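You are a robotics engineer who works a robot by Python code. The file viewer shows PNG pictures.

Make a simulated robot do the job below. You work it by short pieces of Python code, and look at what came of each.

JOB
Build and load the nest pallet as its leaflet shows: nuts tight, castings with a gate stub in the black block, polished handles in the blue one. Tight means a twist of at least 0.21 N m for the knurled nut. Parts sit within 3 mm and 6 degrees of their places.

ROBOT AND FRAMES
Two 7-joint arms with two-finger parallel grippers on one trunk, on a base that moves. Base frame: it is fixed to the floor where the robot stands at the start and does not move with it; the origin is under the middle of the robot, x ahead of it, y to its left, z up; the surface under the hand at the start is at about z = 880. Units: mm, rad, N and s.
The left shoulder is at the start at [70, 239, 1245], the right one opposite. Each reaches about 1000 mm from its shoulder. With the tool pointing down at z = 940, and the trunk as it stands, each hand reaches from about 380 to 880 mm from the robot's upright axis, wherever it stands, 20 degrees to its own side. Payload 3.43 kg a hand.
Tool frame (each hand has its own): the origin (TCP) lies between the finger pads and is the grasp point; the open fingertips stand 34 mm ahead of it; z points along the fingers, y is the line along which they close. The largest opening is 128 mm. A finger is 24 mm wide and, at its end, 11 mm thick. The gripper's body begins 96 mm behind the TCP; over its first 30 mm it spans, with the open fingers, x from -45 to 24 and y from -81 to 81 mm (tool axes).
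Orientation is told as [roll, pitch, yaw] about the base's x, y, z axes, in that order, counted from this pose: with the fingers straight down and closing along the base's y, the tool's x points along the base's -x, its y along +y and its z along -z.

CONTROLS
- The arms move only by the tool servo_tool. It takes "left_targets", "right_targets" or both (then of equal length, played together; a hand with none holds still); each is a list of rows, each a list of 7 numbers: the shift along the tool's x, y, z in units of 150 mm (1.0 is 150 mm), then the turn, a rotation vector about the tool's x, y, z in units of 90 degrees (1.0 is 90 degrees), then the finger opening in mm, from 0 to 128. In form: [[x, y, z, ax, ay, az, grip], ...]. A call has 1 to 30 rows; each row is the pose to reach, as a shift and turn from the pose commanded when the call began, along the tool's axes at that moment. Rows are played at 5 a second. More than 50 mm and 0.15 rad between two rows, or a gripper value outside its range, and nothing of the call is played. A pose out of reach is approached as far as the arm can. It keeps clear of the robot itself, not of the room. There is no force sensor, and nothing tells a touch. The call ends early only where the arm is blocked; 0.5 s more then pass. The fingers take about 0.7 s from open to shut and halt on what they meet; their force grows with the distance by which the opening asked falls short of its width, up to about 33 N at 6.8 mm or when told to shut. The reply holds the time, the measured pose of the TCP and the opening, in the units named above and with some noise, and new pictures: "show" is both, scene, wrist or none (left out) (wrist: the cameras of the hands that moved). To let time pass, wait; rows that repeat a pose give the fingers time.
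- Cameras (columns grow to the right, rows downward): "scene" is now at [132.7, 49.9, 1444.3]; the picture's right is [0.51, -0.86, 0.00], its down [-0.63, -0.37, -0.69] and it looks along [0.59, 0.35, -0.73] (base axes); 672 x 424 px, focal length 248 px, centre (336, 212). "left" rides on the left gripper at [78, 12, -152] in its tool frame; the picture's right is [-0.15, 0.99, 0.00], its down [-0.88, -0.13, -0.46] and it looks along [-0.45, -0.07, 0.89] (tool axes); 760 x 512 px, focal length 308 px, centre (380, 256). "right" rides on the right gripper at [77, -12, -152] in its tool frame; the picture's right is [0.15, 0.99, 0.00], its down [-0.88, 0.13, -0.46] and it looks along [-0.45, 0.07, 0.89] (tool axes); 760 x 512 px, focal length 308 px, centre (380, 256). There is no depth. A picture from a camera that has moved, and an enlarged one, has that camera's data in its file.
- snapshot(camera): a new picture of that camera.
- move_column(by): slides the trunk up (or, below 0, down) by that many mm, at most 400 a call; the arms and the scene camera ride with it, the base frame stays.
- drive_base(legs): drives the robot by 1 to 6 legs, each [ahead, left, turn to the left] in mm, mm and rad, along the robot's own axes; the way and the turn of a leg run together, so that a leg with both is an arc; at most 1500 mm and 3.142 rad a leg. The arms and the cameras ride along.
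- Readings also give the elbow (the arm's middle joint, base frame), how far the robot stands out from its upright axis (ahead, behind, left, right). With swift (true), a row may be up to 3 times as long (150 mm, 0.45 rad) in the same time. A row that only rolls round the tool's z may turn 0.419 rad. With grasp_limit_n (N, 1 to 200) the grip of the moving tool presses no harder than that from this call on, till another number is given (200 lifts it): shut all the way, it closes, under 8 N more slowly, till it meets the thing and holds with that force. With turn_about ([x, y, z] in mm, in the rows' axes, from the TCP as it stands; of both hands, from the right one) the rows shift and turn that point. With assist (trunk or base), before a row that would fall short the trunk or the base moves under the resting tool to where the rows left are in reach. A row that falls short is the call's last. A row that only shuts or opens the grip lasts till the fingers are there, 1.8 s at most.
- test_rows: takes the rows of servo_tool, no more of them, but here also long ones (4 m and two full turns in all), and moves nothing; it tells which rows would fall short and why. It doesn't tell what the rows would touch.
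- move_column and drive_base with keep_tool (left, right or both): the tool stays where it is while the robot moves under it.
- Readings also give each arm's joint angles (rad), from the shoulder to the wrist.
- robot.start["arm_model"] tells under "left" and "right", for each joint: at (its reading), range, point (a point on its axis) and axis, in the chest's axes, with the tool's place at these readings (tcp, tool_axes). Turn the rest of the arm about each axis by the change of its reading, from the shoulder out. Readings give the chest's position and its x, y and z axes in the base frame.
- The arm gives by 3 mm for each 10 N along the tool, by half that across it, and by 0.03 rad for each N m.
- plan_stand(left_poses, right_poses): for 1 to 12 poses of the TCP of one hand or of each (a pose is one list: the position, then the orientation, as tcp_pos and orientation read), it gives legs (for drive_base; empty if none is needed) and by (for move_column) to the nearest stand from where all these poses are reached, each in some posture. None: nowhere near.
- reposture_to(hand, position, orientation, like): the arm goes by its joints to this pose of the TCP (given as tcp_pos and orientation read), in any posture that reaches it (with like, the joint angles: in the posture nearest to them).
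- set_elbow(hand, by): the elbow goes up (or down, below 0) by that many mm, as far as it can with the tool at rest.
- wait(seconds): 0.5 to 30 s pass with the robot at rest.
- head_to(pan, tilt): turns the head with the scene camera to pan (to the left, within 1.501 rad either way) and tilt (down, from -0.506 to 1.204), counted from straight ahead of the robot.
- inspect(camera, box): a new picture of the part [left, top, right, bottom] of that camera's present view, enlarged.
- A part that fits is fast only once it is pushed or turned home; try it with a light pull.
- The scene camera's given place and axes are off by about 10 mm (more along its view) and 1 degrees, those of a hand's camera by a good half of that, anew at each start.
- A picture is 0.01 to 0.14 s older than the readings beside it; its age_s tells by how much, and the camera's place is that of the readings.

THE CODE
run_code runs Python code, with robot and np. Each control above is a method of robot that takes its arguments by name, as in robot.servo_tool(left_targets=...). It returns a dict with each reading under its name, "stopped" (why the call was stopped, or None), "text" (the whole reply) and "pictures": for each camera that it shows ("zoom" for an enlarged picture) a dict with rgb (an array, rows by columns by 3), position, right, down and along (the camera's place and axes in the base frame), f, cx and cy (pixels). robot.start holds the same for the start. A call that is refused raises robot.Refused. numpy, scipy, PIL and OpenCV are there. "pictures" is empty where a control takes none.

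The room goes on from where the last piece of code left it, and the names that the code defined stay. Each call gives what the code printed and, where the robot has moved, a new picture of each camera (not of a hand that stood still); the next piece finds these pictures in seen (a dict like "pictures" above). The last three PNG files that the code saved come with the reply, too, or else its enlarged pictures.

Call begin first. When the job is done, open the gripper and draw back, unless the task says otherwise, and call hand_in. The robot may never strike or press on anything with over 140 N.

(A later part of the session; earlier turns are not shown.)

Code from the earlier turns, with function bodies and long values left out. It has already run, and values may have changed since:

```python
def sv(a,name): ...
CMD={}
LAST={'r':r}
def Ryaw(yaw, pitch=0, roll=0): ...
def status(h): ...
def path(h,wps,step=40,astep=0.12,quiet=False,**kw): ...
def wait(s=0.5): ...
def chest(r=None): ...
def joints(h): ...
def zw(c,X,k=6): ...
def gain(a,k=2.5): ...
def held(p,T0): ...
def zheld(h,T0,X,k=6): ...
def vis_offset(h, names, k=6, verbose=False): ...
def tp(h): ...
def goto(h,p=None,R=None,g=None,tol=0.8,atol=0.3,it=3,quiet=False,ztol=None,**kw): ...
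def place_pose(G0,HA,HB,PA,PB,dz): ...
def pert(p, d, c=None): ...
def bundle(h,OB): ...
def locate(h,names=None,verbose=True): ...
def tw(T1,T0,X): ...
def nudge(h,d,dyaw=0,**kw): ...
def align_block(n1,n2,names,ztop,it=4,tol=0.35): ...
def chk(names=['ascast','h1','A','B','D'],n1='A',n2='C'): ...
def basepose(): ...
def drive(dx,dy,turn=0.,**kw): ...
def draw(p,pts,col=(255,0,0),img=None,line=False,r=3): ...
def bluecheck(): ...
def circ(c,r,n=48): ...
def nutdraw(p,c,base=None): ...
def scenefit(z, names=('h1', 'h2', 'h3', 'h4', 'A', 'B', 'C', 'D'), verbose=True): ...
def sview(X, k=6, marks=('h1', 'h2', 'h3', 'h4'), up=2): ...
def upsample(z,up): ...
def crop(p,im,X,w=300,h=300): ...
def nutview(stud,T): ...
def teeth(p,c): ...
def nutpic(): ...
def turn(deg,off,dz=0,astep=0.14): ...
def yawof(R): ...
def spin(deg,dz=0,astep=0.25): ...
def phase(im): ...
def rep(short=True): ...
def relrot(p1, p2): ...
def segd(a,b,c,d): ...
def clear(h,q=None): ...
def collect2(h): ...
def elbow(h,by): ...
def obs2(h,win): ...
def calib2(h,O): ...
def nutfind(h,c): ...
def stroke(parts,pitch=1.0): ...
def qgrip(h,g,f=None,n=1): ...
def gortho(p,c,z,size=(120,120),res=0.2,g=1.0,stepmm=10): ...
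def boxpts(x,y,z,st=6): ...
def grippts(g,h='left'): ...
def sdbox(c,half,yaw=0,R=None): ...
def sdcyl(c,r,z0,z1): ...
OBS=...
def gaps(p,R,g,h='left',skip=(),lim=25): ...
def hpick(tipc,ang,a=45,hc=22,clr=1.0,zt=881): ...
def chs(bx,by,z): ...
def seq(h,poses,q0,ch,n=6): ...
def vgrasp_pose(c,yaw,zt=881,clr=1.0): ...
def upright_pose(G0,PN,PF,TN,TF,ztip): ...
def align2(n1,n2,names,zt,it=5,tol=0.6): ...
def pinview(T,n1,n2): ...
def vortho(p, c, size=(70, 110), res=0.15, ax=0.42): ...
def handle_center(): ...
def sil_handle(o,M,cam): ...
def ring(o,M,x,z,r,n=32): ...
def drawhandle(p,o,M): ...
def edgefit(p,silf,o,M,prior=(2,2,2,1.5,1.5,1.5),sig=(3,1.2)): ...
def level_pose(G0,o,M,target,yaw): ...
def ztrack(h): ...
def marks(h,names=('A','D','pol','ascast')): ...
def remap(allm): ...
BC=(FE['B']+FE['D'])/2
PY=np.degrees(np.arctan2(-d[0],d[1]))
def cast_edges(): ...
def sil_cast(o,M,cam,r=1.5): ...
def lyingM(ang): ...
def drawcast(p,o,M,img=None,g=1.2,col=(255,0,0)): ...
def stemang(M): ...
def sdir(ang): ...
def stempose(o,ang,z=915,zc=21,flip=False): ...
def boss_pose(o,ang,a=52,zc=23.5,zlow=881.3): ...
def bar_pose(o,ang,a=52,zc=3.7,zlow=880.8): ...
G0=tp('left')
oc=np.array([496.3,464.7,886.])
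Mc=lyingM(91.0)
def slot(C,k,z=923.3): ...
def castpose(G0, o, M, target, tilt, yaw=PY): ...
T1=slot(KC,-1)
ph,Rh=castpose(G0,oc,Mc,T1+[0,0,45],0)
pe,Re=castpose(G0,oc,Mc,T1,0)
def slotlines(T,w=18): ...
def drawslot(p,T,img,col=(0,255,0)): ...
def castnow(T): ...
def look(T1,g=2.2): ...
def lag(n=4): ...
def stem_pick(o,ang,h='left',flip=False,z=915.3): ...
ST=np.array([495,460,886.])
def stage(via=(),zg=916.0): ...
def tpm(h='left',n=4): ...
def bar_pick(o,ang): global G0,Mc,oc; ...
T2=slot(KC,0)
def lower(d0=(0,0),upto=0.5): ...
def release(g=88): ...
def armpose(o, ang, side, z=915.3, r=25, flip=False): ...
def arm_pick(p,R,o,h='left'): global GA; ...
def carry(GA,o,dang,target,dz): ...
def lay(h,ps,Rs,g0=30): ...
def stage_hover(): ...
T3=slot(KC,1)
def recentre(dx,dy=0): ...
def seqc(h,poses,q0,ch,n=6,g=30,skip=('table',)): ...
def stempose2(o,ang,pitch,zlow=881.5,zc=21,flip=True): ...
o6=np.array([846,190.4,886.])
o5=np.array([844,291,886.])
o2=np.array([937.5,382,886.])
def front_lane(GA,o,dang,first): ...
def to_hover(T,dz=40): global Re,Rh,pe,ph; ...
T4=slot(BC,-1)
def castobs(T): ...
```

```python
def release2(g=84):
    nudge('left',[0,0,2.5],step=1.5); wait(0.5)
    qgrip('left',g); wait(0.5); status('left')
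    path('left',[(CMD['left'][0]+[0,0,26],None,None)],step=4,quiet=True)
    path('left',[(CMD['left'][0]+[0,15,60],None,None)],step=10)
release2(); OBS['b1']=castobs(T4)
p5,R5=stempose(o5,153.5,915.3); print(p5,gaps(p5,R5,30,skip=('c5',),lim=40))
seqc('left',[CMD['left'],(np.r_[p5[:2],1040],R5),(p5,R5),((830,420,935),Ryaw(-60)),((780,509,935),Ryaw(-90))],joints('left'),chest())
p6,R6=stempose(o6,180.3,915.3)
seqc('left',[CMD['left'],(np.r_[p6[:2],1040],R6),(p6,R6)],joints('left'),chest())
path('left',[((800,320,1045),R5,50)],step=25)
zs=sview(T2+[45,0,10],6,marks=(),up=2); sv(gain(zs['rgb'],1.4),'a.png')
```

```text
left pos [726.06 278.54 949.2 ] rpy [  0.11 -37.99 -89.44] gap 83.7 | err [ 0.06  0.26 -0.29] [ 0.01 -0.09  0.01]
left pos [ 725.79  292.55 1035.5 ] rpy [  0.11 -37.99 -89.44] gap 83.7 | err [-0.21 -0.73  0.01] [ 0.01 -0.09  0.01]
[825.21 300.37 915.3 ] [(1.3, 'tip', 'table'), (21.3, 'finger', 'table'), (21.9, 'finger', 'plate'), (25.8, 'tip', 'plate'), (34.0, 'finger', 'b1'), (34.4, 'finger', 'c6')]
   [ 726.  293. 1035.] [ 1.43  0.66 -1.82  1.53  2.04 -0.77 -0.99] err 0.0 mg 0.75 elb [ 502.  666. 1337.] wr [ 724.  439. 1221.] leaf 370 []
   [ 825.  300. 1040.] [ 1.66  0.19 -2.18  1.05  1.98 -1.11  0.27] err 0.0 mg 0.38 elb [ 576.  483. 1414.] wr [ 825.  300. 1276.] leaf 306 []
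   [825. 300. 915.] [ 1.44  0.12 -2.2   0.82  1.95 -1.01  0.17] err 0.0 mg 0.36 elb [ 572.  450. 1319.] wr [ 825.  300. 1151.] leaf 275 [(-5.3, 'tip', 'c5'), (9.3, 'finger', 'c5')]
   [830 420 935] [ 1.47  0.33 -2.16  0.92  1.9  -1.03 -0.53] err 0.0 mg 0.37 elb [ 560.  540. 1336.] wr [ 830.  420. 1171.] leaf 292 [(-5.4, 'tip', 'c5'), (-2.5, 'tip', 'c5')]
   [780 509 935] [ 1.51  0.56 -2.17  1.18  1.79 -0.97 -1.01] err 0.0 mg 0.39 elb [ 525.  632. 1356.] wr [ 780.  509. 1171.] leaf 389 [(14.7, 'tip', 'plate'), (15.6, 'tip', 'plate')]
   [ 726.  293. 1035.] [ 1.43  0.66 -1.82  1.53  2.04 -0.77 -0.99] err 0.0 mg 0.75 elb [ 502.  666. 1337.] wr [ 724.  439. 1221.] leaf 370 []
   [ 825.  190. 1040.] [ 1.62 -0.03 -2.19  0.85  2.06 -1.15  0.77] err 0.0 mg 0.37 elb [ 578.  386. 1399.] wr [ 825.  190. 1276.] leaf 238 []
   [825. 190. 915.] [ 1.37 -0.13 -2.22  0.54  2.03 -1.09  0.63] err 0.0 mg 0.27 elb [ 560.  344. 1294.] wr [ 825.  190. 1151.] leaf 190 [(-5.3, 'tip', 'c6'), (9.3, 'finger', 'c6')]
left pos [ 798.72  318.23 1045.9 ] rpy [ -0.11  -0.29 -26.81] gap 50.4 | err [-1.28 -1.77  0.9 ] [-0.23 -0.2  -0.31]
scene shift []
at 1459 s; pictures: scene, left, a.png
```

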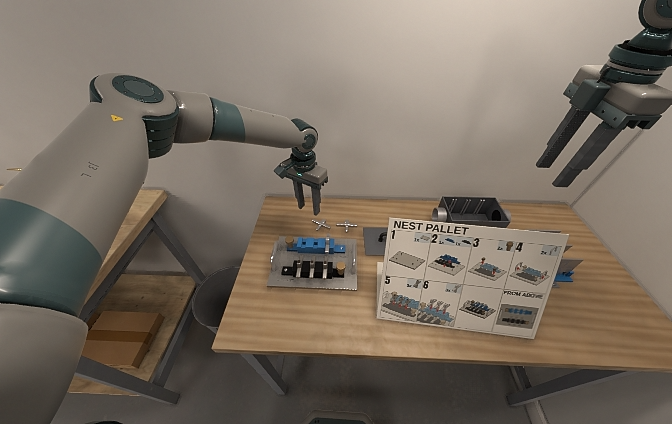

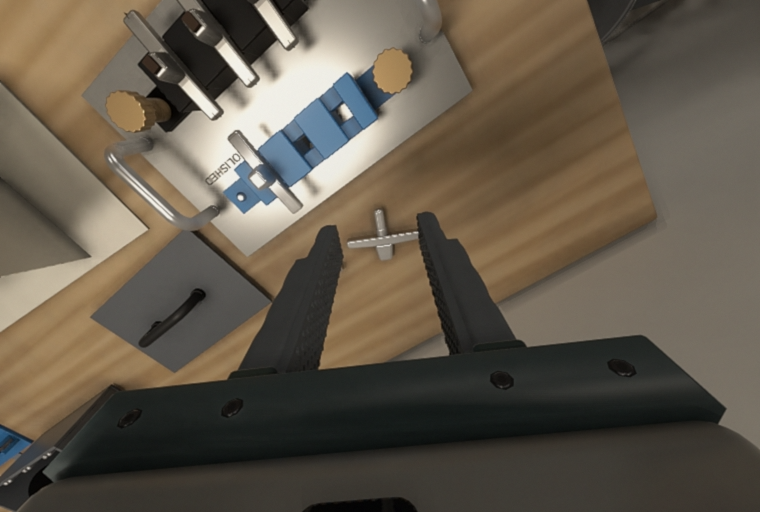

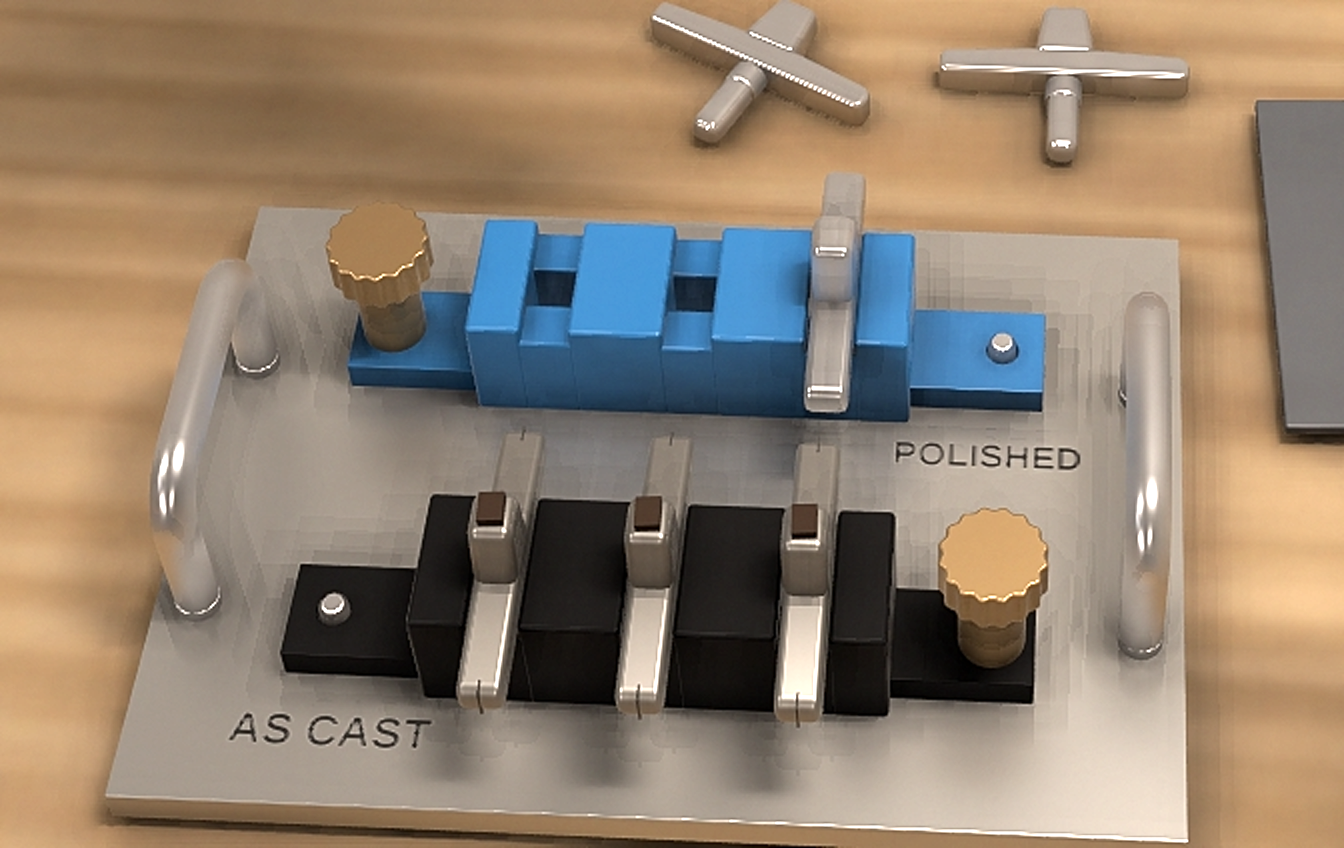

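```python
path('left',[(p5+[0,0,90],R5,50)],step=20,quiet=True)
goto('left',p5+[0,0,35],R5,50,step=15,it=2); print(joints('left'))
z=zw('left',o5,4); sv(gortho(z,o5[:2],892,(100,100),0.125,1.1),'b.png')
```

```text
left at [825.84 301.66 950.37] camerr [0.63 1.29 0.07] [-0.12 -0.03  0.23] readerr [-0.08  0.69 -0.1 ] gap 50.4 it 2
[ 1.48  0.16 -2.14  0.92  1.87 -1.05  0.24]
at 1465 s; pictures: scene, left, b.png
```

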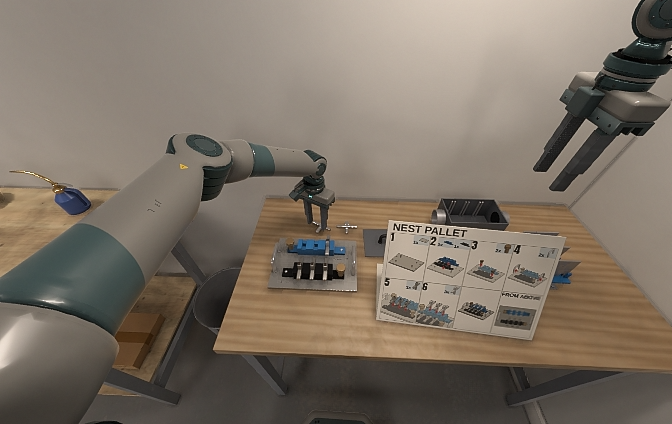

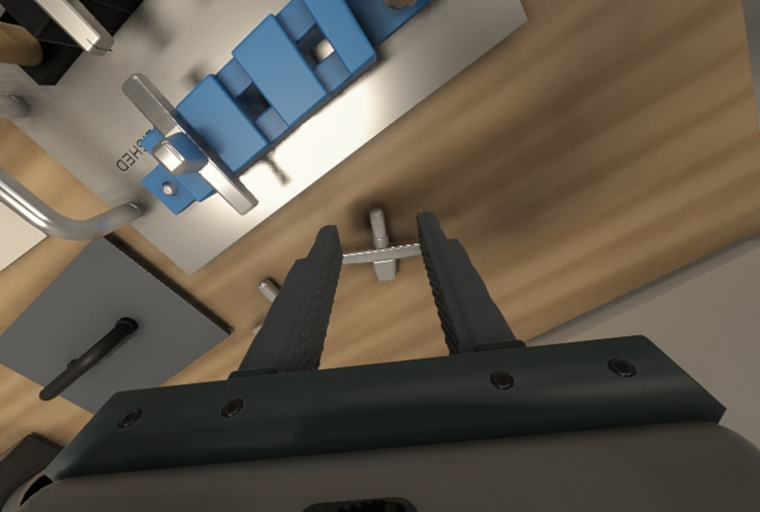

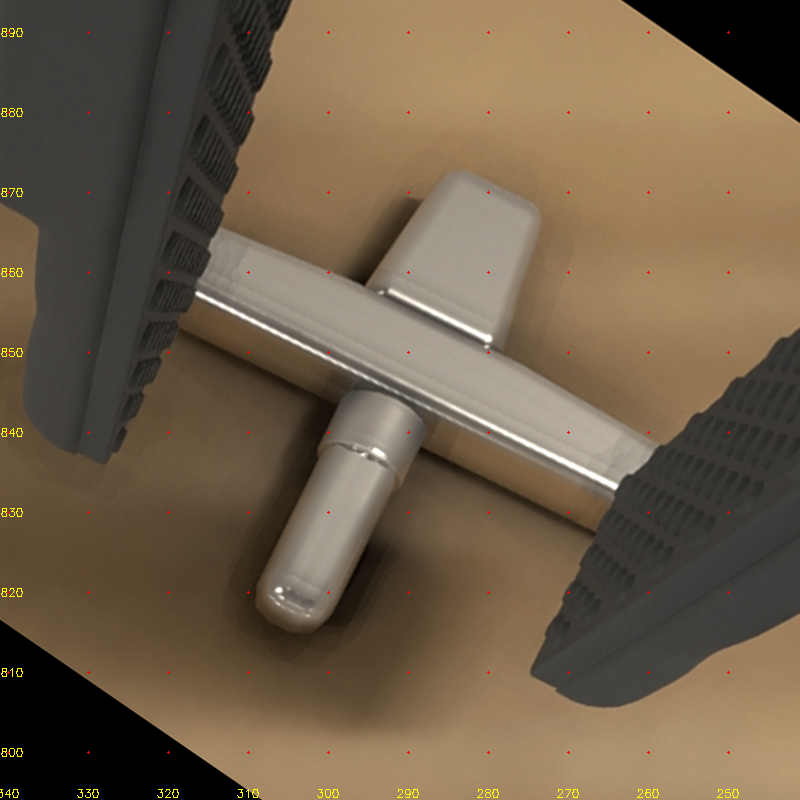

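```python
o5=np.array([844,291.5,886.]); a5=154
p5,R5=stempose(o5,a5,915.3); OBS.pop('c5',None)
zg=arm_pick(p5,R5,o5)
z=front_lane(GA,o5,-64,[carry(GA,o5,0,(855,360),20),carry(GA,o5,-64,(850,460),20),carry(GA,o5,-64,(830,488),20)])
```

```text
left at [826.03 300.95 914.74] camerr [ 0.91  0.25 -0.56] [-0.22  0.16 -0.26] readerr [ 1.49  0.07 -0.8 ] gap 26.5 it 2
left pos [826.05 300.65 914.6 ] rpy [ -0.06   0.11 -26.18] gap 9.5 | err [ 0.92 -0.06 -0.7 ] [-0.    0.13 -0.18]
left pos [826.74 300.52 914.3 ] rpy [  0.06   0.23 -26.18] gap 9.4 | err [ 1.62 -0.18 -1.  ] [ 0.15  0.18 -0.18]
left pos [825.1 299.7 936. ] rpy [  0.06   0.23 -26.18] gap 9.4 | err [-0.03 -1.    0.7 ] [ 0.15  0.18 -0.18]
[837.37 368.99 935.11] []
[850.35 479.79 935.11] []
[830.35 507.79 935.11] []
[800.35 507.79 935.11] []
[760.35 507.79 935.11] []
left pos [760.24 506.69 934.1 ] rpy [ -0.06   0.17 -90.18] gap 9.4 | err [-0.11 -1.1  -1.01] [-0.01 -0.01 -0.08]
[ 1.5   0.61 -2.13  1.29  1.69 -0.98 -0.92]
left pos [497.33 478.91 928.  ] rpy [ -0.17   0.17 -90.18] gap 9.4 | err [ 1.98 -0.88 -2.11] [-0.01  0.1  -0.08]
[ 1.42  0.94 -2.14  2.19  1.05 -1.09 -0.17]
left at [496.78 480.04 918.29] camerr [ 1.43  0.25 -0.82] [ 0.1   0.05 -0.15] readerr [ 0.52 -1.13 -1.31] gap 9.4 it 1
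elbow [ 416.41  762.66 1369.5 ] [ 1.52  0.95 -2.16  2.26  1.1  -1.12 -0.14] {'upper': 658, 'fore': 424, 'hand': 419, 'cam': 508}
left pos [494.52 429.86 957.1 ] rpy [  0.06  52.08 -90.01] gap 95.6 | err [-0.48 -2.03  0.91] [ 0.08 -0.04 -0.06]
[ 1.41  0.24 -2.28  1.97  1.36 -1.84  0.32] {'upper': 459, 'fore': 231, 'hand': 231, 'cam': 327}
left at [495.66 437.41 928.82] camerr [0.66 0.52 1.63] [-0.37 -0.01  0.43] readerr [0.85 0.11 1.11] gap 95.6 it 2
at 1501 s; pictures: scene, left, a.png, b.png
```

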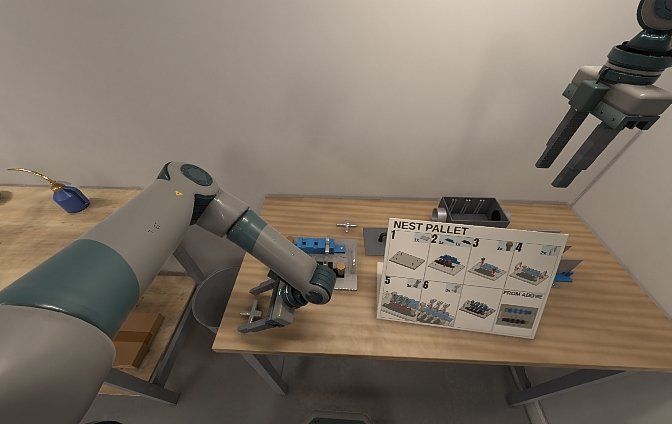

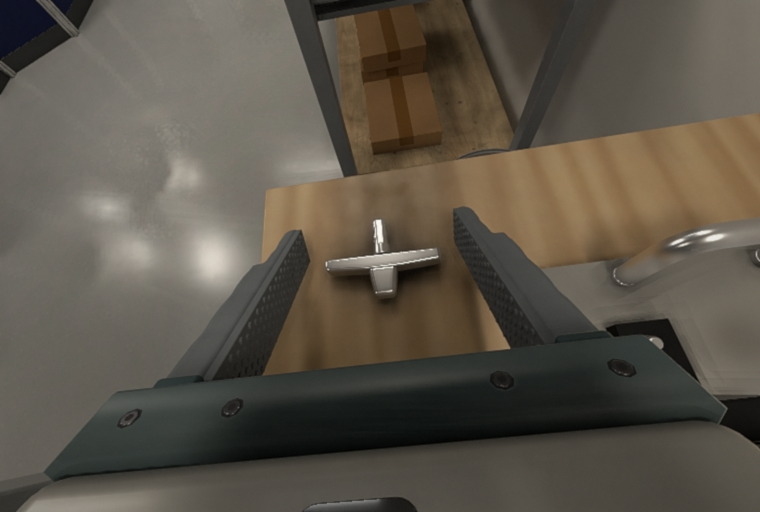

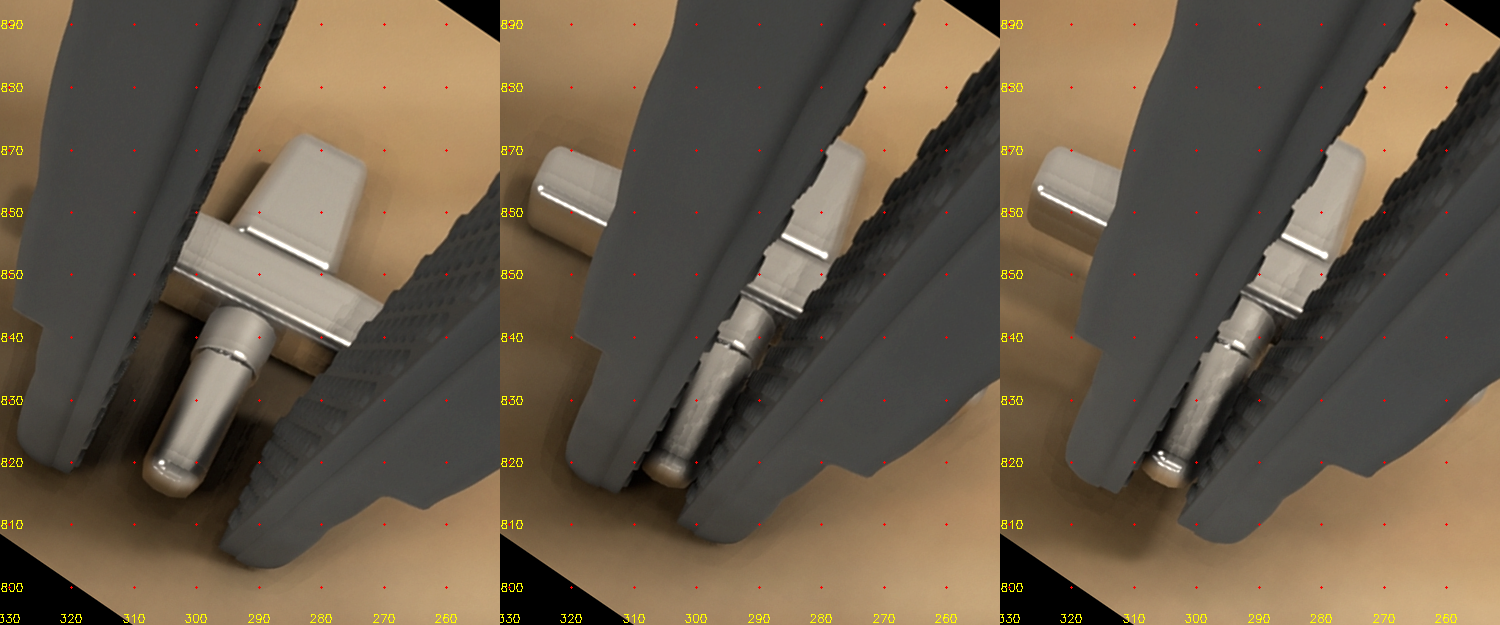

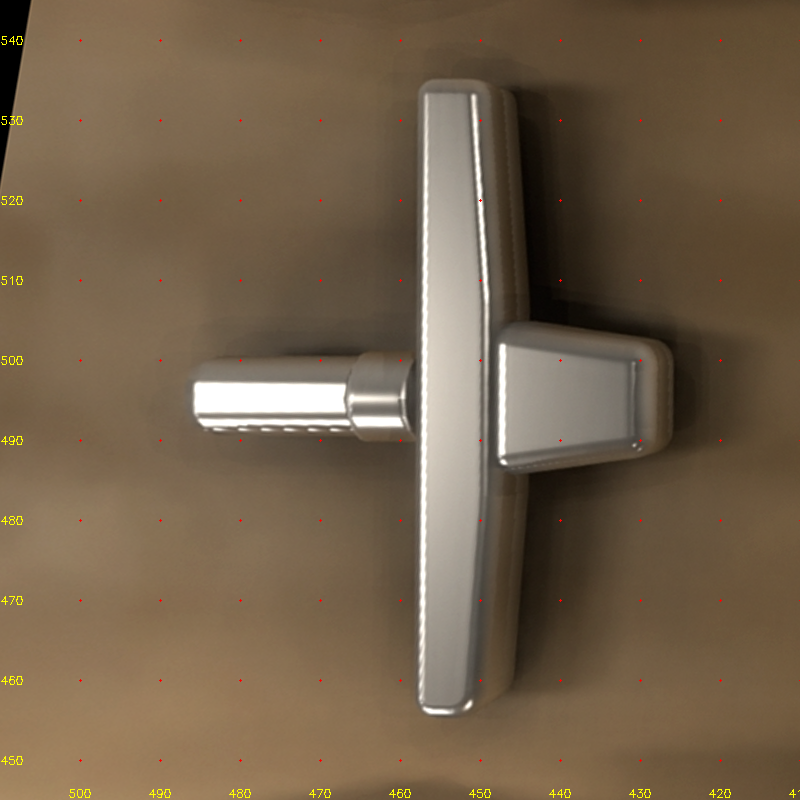

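```python
bar_pick(np.array([495.4,458.3,886]),89.9)
T5=slot(BC,0); to_hover(T5); z,zs=look(T5,1.2)
```

```text
left at [493.27 435.81 911.56] camerr [-2.09  0.61  0.37] [-0.03  0.06 -0.  ] readerr [-0.8  -0.18  0.61] gap 89.3 it 2
left pos [494.71 435.18 911.4 ] rpy [ -0.4   52.02 -90.36] gap 79.8 | err [-0.65 -0.02  0.21] [0.03 0.25 0.06]
left pos [494.65 435.3  911.6 ] rpy [ -0.52  52.02 -90.47] gap 79.4 | err [-0.71  0.11  0.41] [0.03 0.32 0.04]
in tool [-7.3   0.26 33.57] oc [493.28 458.31 886.  ] 89.85493342139463
left pos [494.9  435.74 926.1 ] rpy [ -0.52  52.02 -90.47] gap 79.4 | err [-0.46  0.55 -0.09] [0.03 0.32 0.04]
[(0.7, 'finger', 'k3'), (1.2, 'tip', 'k2'), (6.7, 'tip', 'k3'), (6.9, 'finger', 'k2')]
left at [727.02 318.67 985.68] camerr [ 0.44 -1.5   0.38] [-0.32  0.1   0.21] readerr [ 0.13 -1.25  2.2 ] gap 79.4 it 2
[ 1.32  0.68 -1.77  1.47  2.03 -0.77 -1.09]
cast at [ 0.5  -1.62 40.53] tip [ 0.45 -1.79 11.03] rot [-0.32  0.1   0.84]
scene shift []
at 1527 s; pictures: scene, left, c.png, a.png, b.png
```

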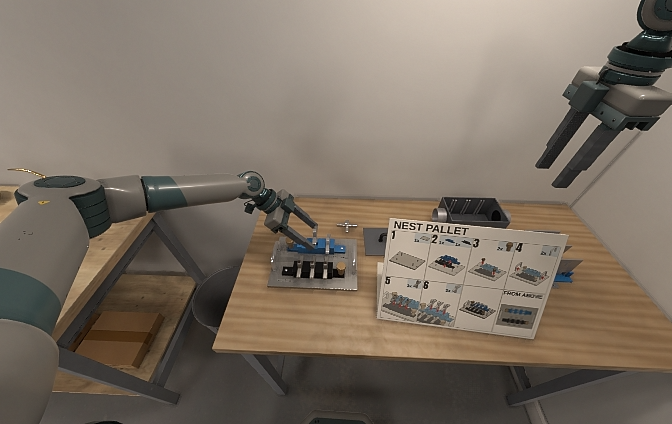

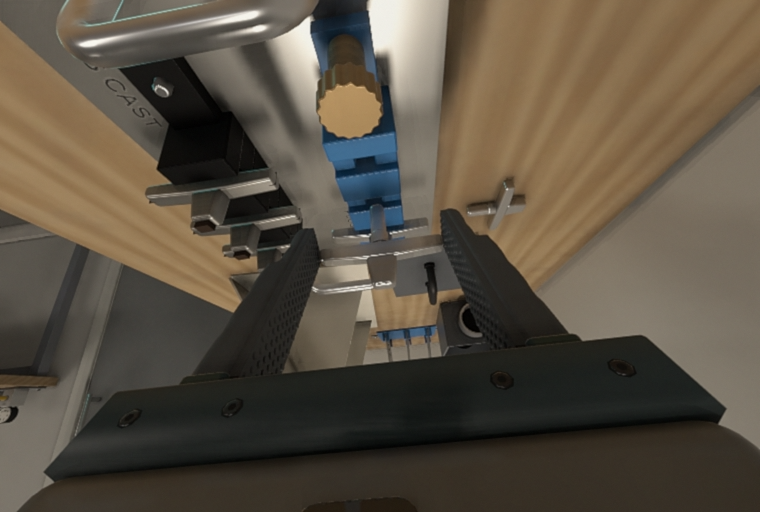

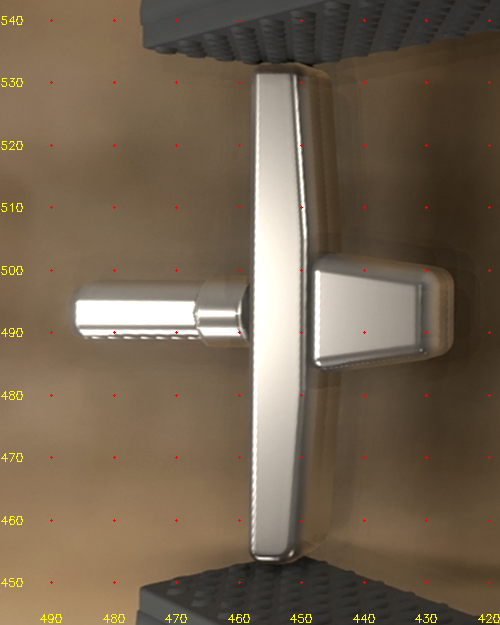

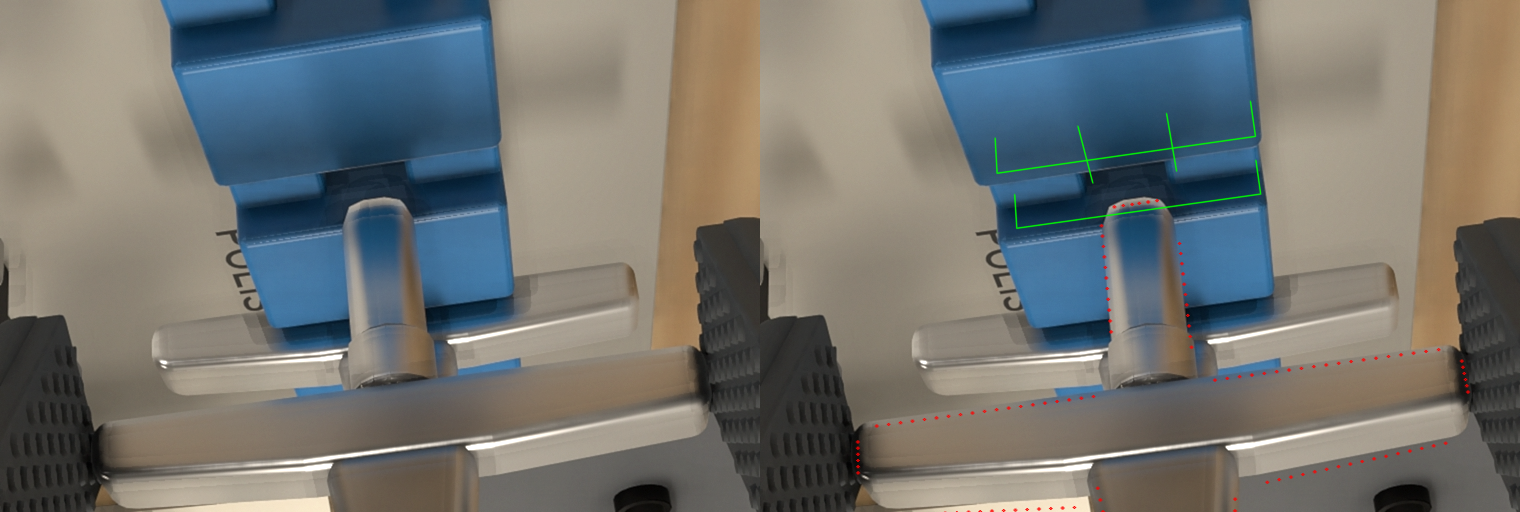

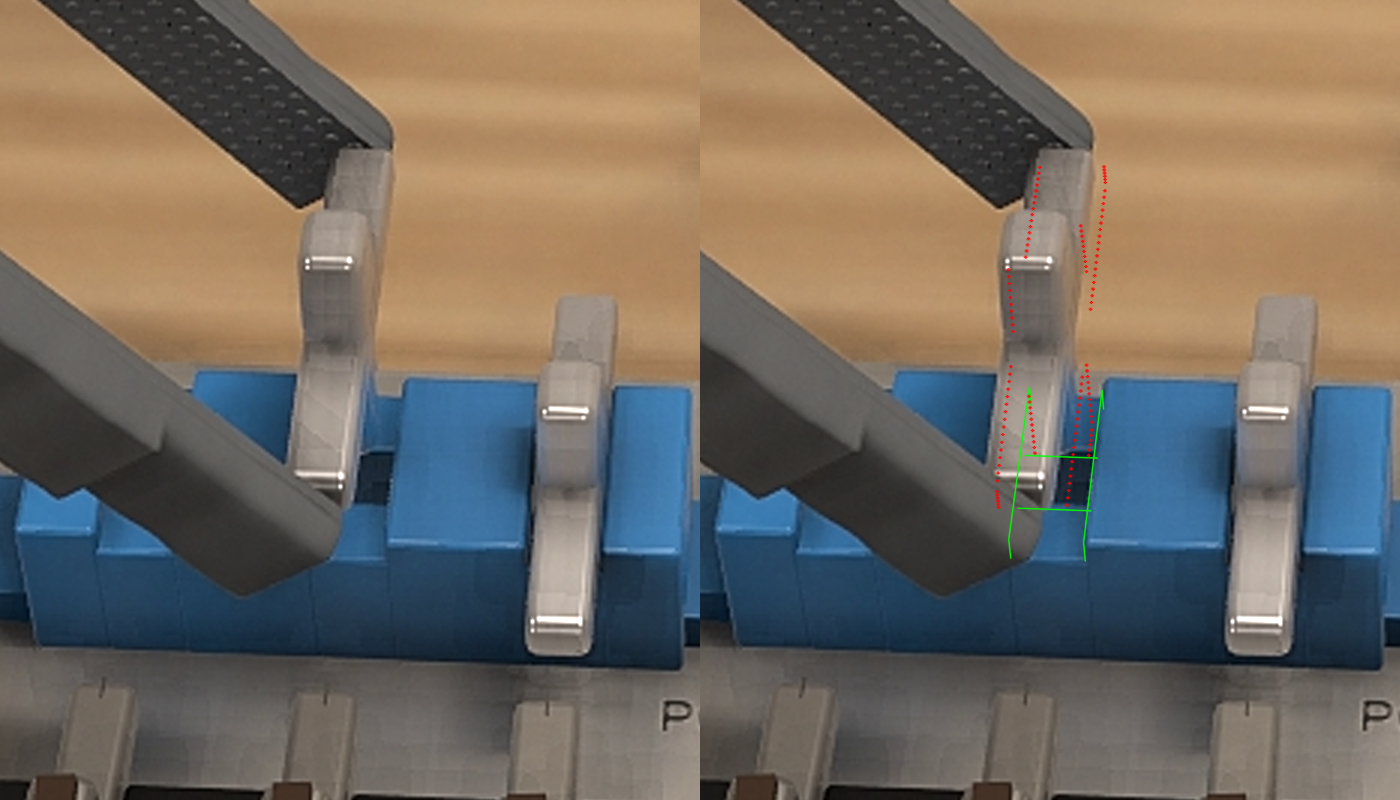

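```python
lower((-1.0,-1.0)); z,zs=look(T5,1.2)
```

```text
cmd z 32.0 lag cam [ 0.26 -1.16  1.96] read [ 1.88 -0.82  2.4 ] gap 79.4
cmd z 24.0 lag cam [ 1.47 -1.62  0.9 ] read [ 1.57 -1.45 -0.5 ] gap 79.4
cmd z 12.0 lag cam [ 0.9 -0.5  1.3] read [-1.18 -0.53  0.8 ] gap 79.4
cmd z 9.0 lag cam [ 0.73 -1.86  0.66] read [ 0.97 -2.31  1.  ] gap 79.4
cmd z 6.0 lag cam [ 1.75 -0.1   2.74] read [0.81 0.07 1.6 ] gap 79.4
cast at [ 0.83 -1.19  8.85] tip [  0.87  -1.32 -20.65] rot [-0.24 -0.08  0.72]
scene shift []
at 1535 s; pictures: scene, left, a.png, b.png
```

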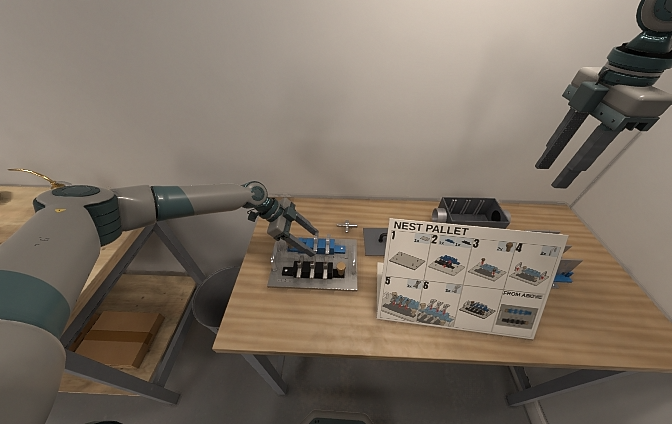

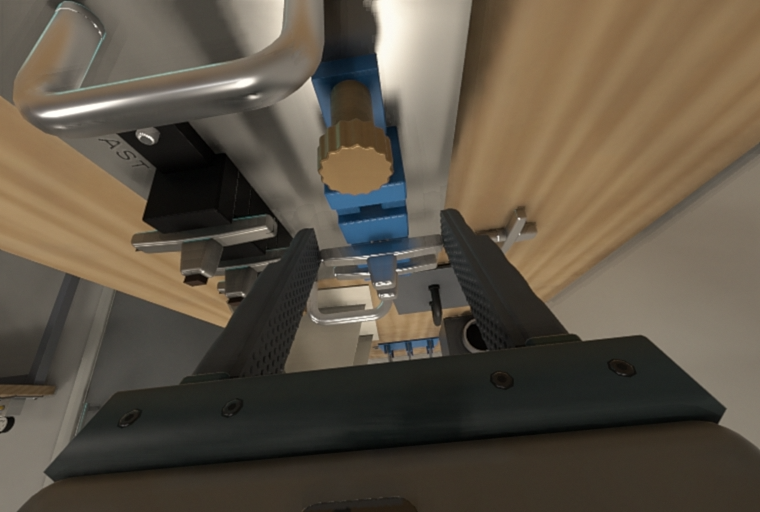

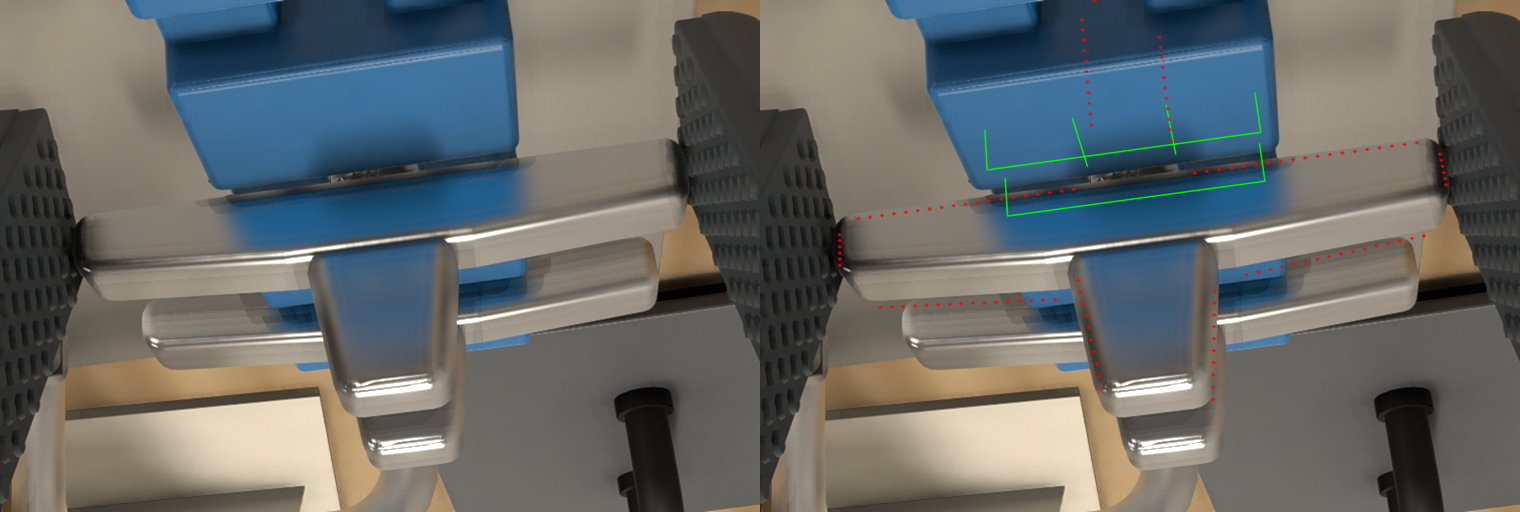

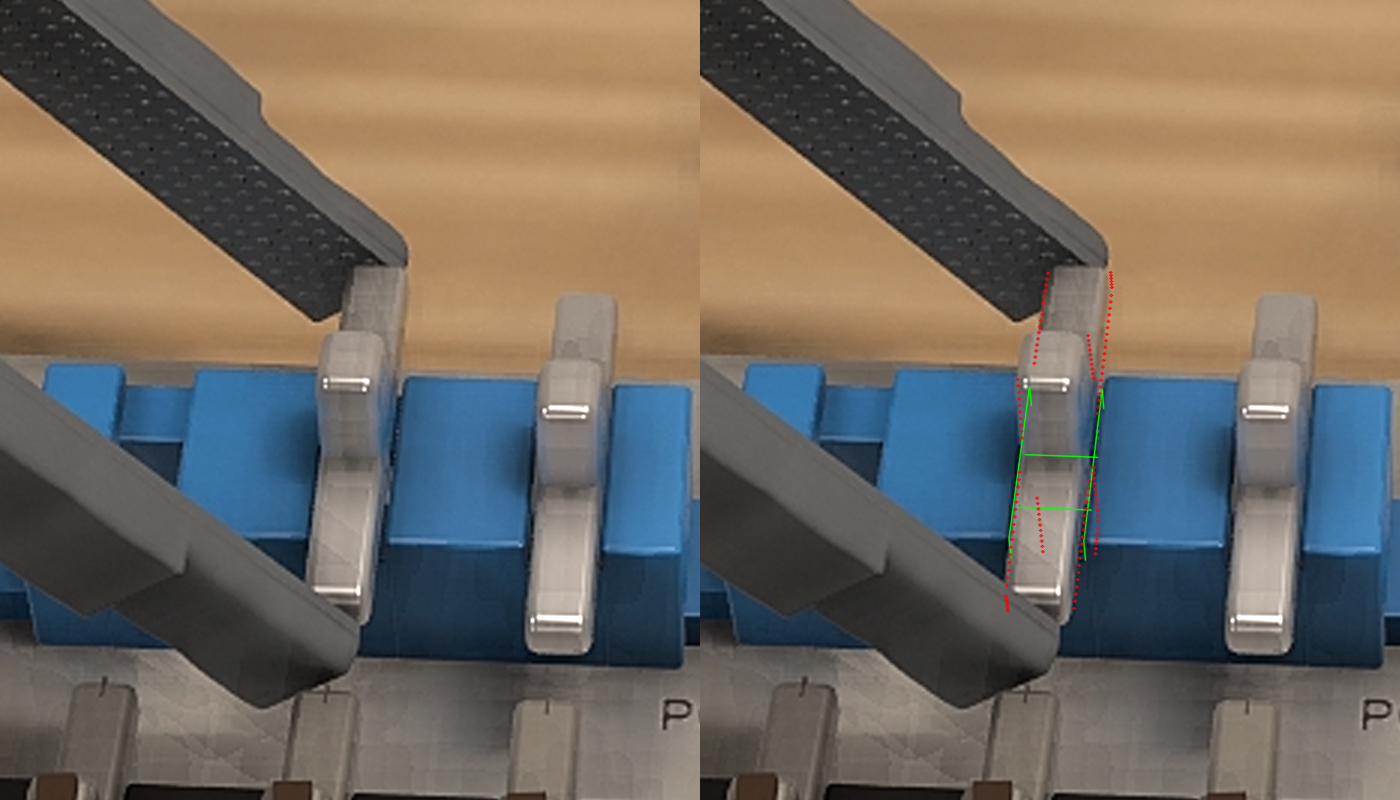

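```python
nudge('left',[-1.6,0,1],step=1); wait(0.5); lag(3)
for i in range(3):
    nudge('left',[0,0,-2.4],step=1.2); wait(0.5); e=lag(3)
z,zs=look(T5,1.2)
```

```text
cmd z 7.0 lag cam [ 0.45 -1.21  0.87] read [ 1.78 -0.88  2.4 ] gap 79.4
cmd z 4.6 lag cam [ 1.93 -2.06  3.26] read [ 1.4 -1.7  2. ] gap 79.4
cmd z 2.2 lag cam [ 0.76 -1.03  2.37] read [ 1.27 -1.13  1.5 ] gap 79.4
cmd z -0.2 lag cam [-0.   -0.87  1.69] read [ 1.36 -1.8   2.5 ] gap 79.4
cast at [-2.59 -2.06  1.73] tip [ -2.6   -2.33 -27.77] rot [-0.51  0.03  0.68]
scene shift []
at 1539 s; pictures: scene, left, a.png, b.png
```

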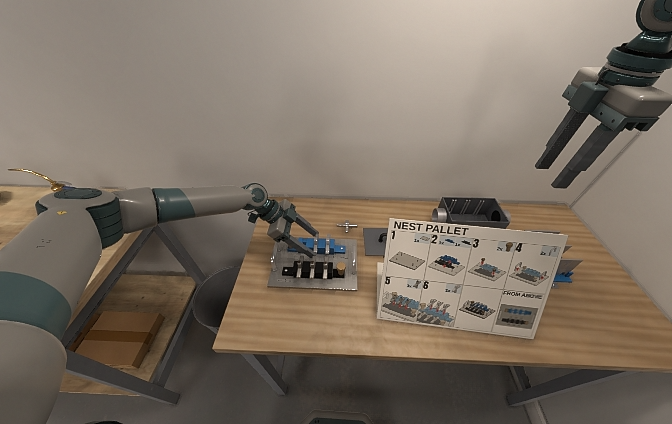

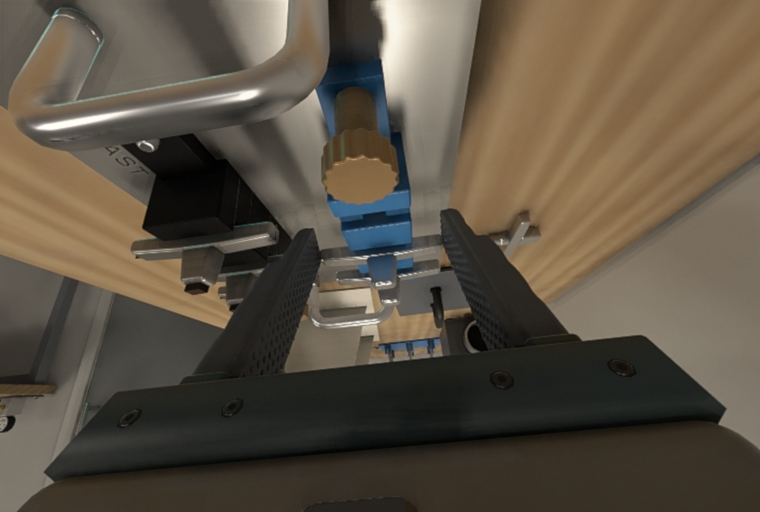

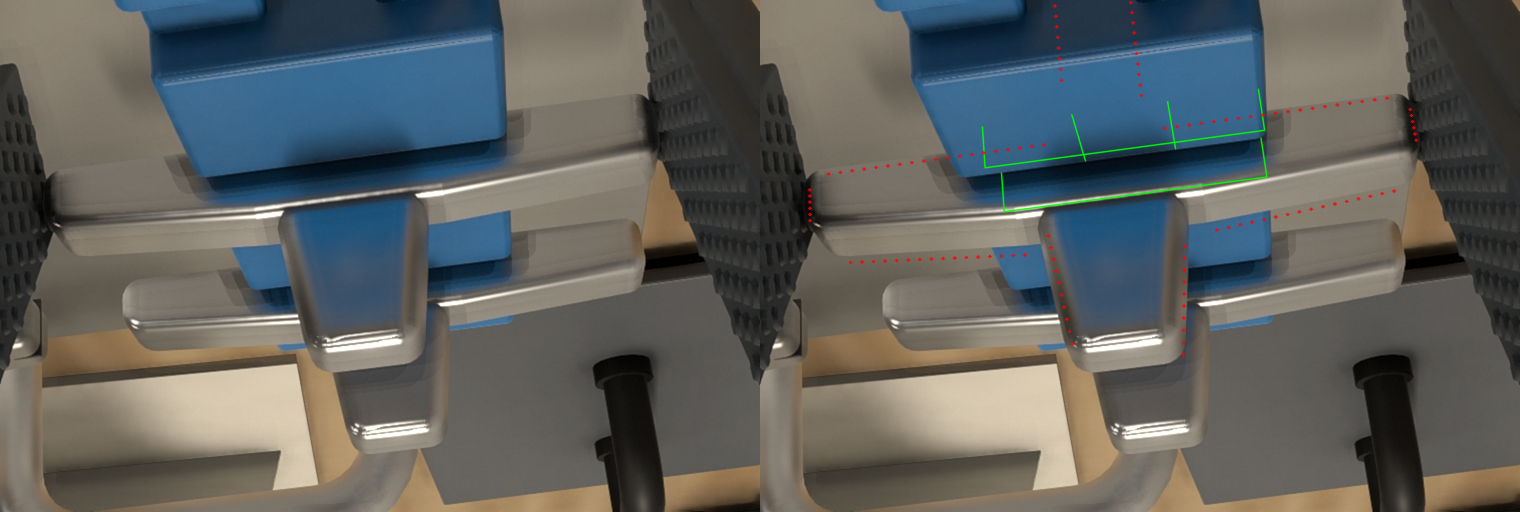

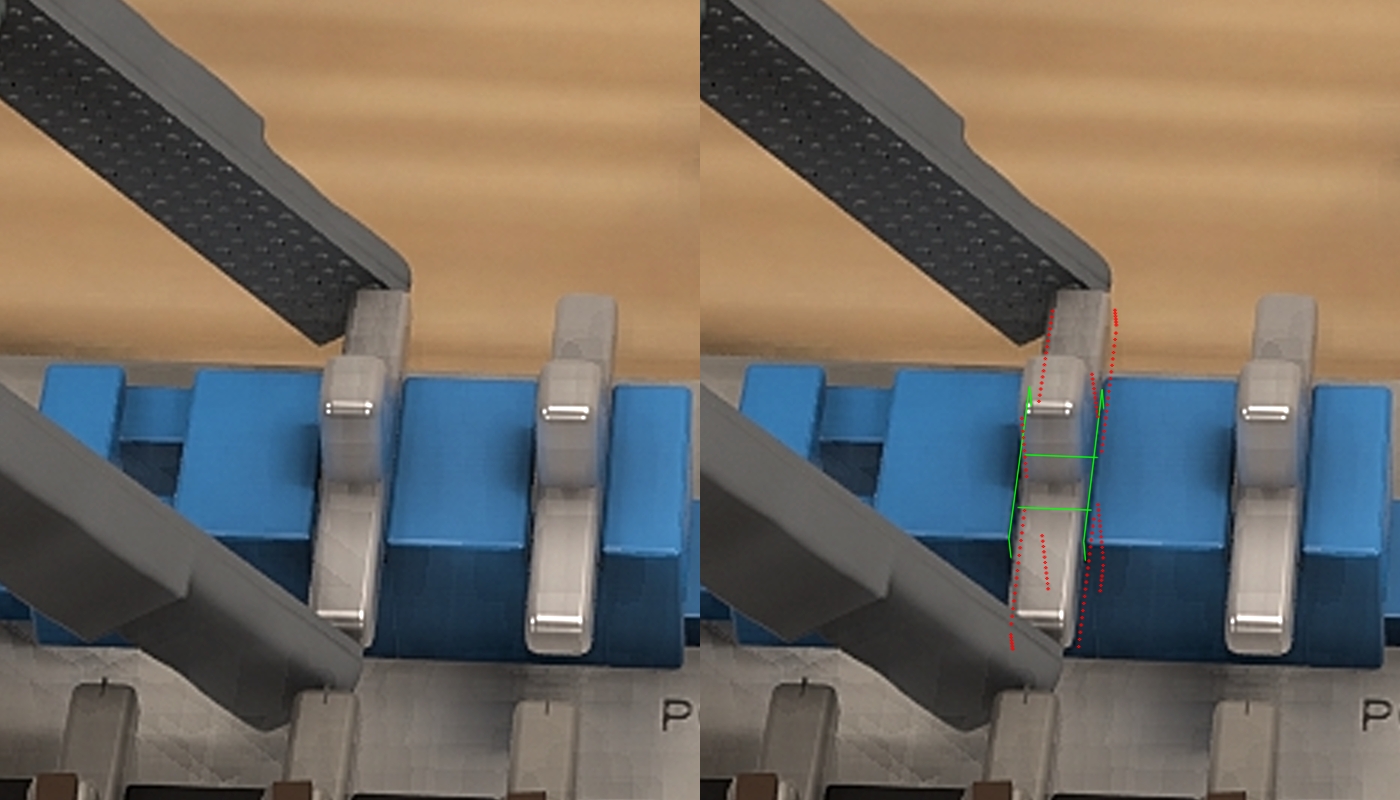

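```python
nudge('left',[0,0,-2.5],step=1.2); wait(0.5); lag(3)
nudge('left',[0,0,1],step=1)
release2(); OBS['b2']=castobs(T5)
path('left',[((770,290,1050),Ryaw(0),50)],step=25)
zs=sview(T2+[45,0,10],6,marks=(),up=2); sv(gain(zs['rgb'],1.4),'a.png')
drive(45,0)
p6,R6=stempose(o6,180.3,915.3)
seqc('left',[CMD['left'],(np.r_[p6[:2],1030],R6),(p6,R6)],joints('left'),chest(),skip=('table','c6'))
path('left',[(p6+[0,0,110],R6,50)],step=20,quiet=True)
goto('left',p6+[0,0,35],R6,50,step=15,it=2); print(joints('left'),clear('left'))
z=zw('left',o6,4); sv(gortho(z,o6[:2],892,(100,100),0.125,1.1),'b.png')
```

```text
cmd z -2.7 lag cam [-0.14 -1.48  4.94] read [ 1.27 -1.77  4.9 ] gap 79.4
left pos [723.3 318.8 947.1] rpy [  0.06 -38.39 -89.44] gap 84.0 | err [-0.69 -0.37  1.  ] [-0.49 -0.05  0.31]
left pos [ 724.64  333.54 1033.  ] rpy [ -0.   -38.39 -89.5 ] gap 84.5 | err [ 0.66 -0.64  0.9 ] [-0.49 -0.    0.22]
left pos [ 768.73  288.51 1051.6 ] rpy [-0.   -0.17 -0.17] gap 50.4 | err [-1.27 -1.49  1.6 ] [-0.   -0.17 -0.17]
scene shift []
base (array([121.13, 188.92]), np.float64(-0.05729577951308237)) L [ 813.26  289.1  1053.7 ] R [ 676.97 -203.74 1334.45] out [745.0, 299.0, 415.0, 675.0]
   [ 813.  289. 1054.] [ 1.72  0.28 -2.16  1.35  1.87 -1.08  0.95] err 0.0 mg 0.41 elb [ 612.  516. 1440.] wr [ 813.  290. 1290.] leaf 298 []
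   [ 825.  190. 1030.] [ 1.64  0.06 -2.13  1.12  1.9  -1.11  0.97] err 0.0 mg 0.41 elb [ 624.  424. 1406.] wr [ 825.  190. 1266.] leaf 235 []
   [825. 190. 915.] [ 1.44 -0.01 -2.17  0.93  1.85 -1.02  0.89] err 0.0 mg 0.39 elb [ 617.  396. 1321.] wr [ 825.  190. 1151.] leaf 200 [(34.9, 'finger', 'plate'), (35.2, 'tip', 'plate')]
left at [824.17 190.32 952.12] camerr [-0.83  0.03  1.82] [-0.    0.02  0.36] readerr [-1.02 -0.1   2.2 ] gap 50.4 it 2
[ 1.51  0.03 -2.15  1.03  1.84 -1.04  0.96] {'upper': 388, 'fore': 201, 'hand': 196, 'cam': 130}
at 1561 s; pictures: scene, right, left, a.png, b.png
```

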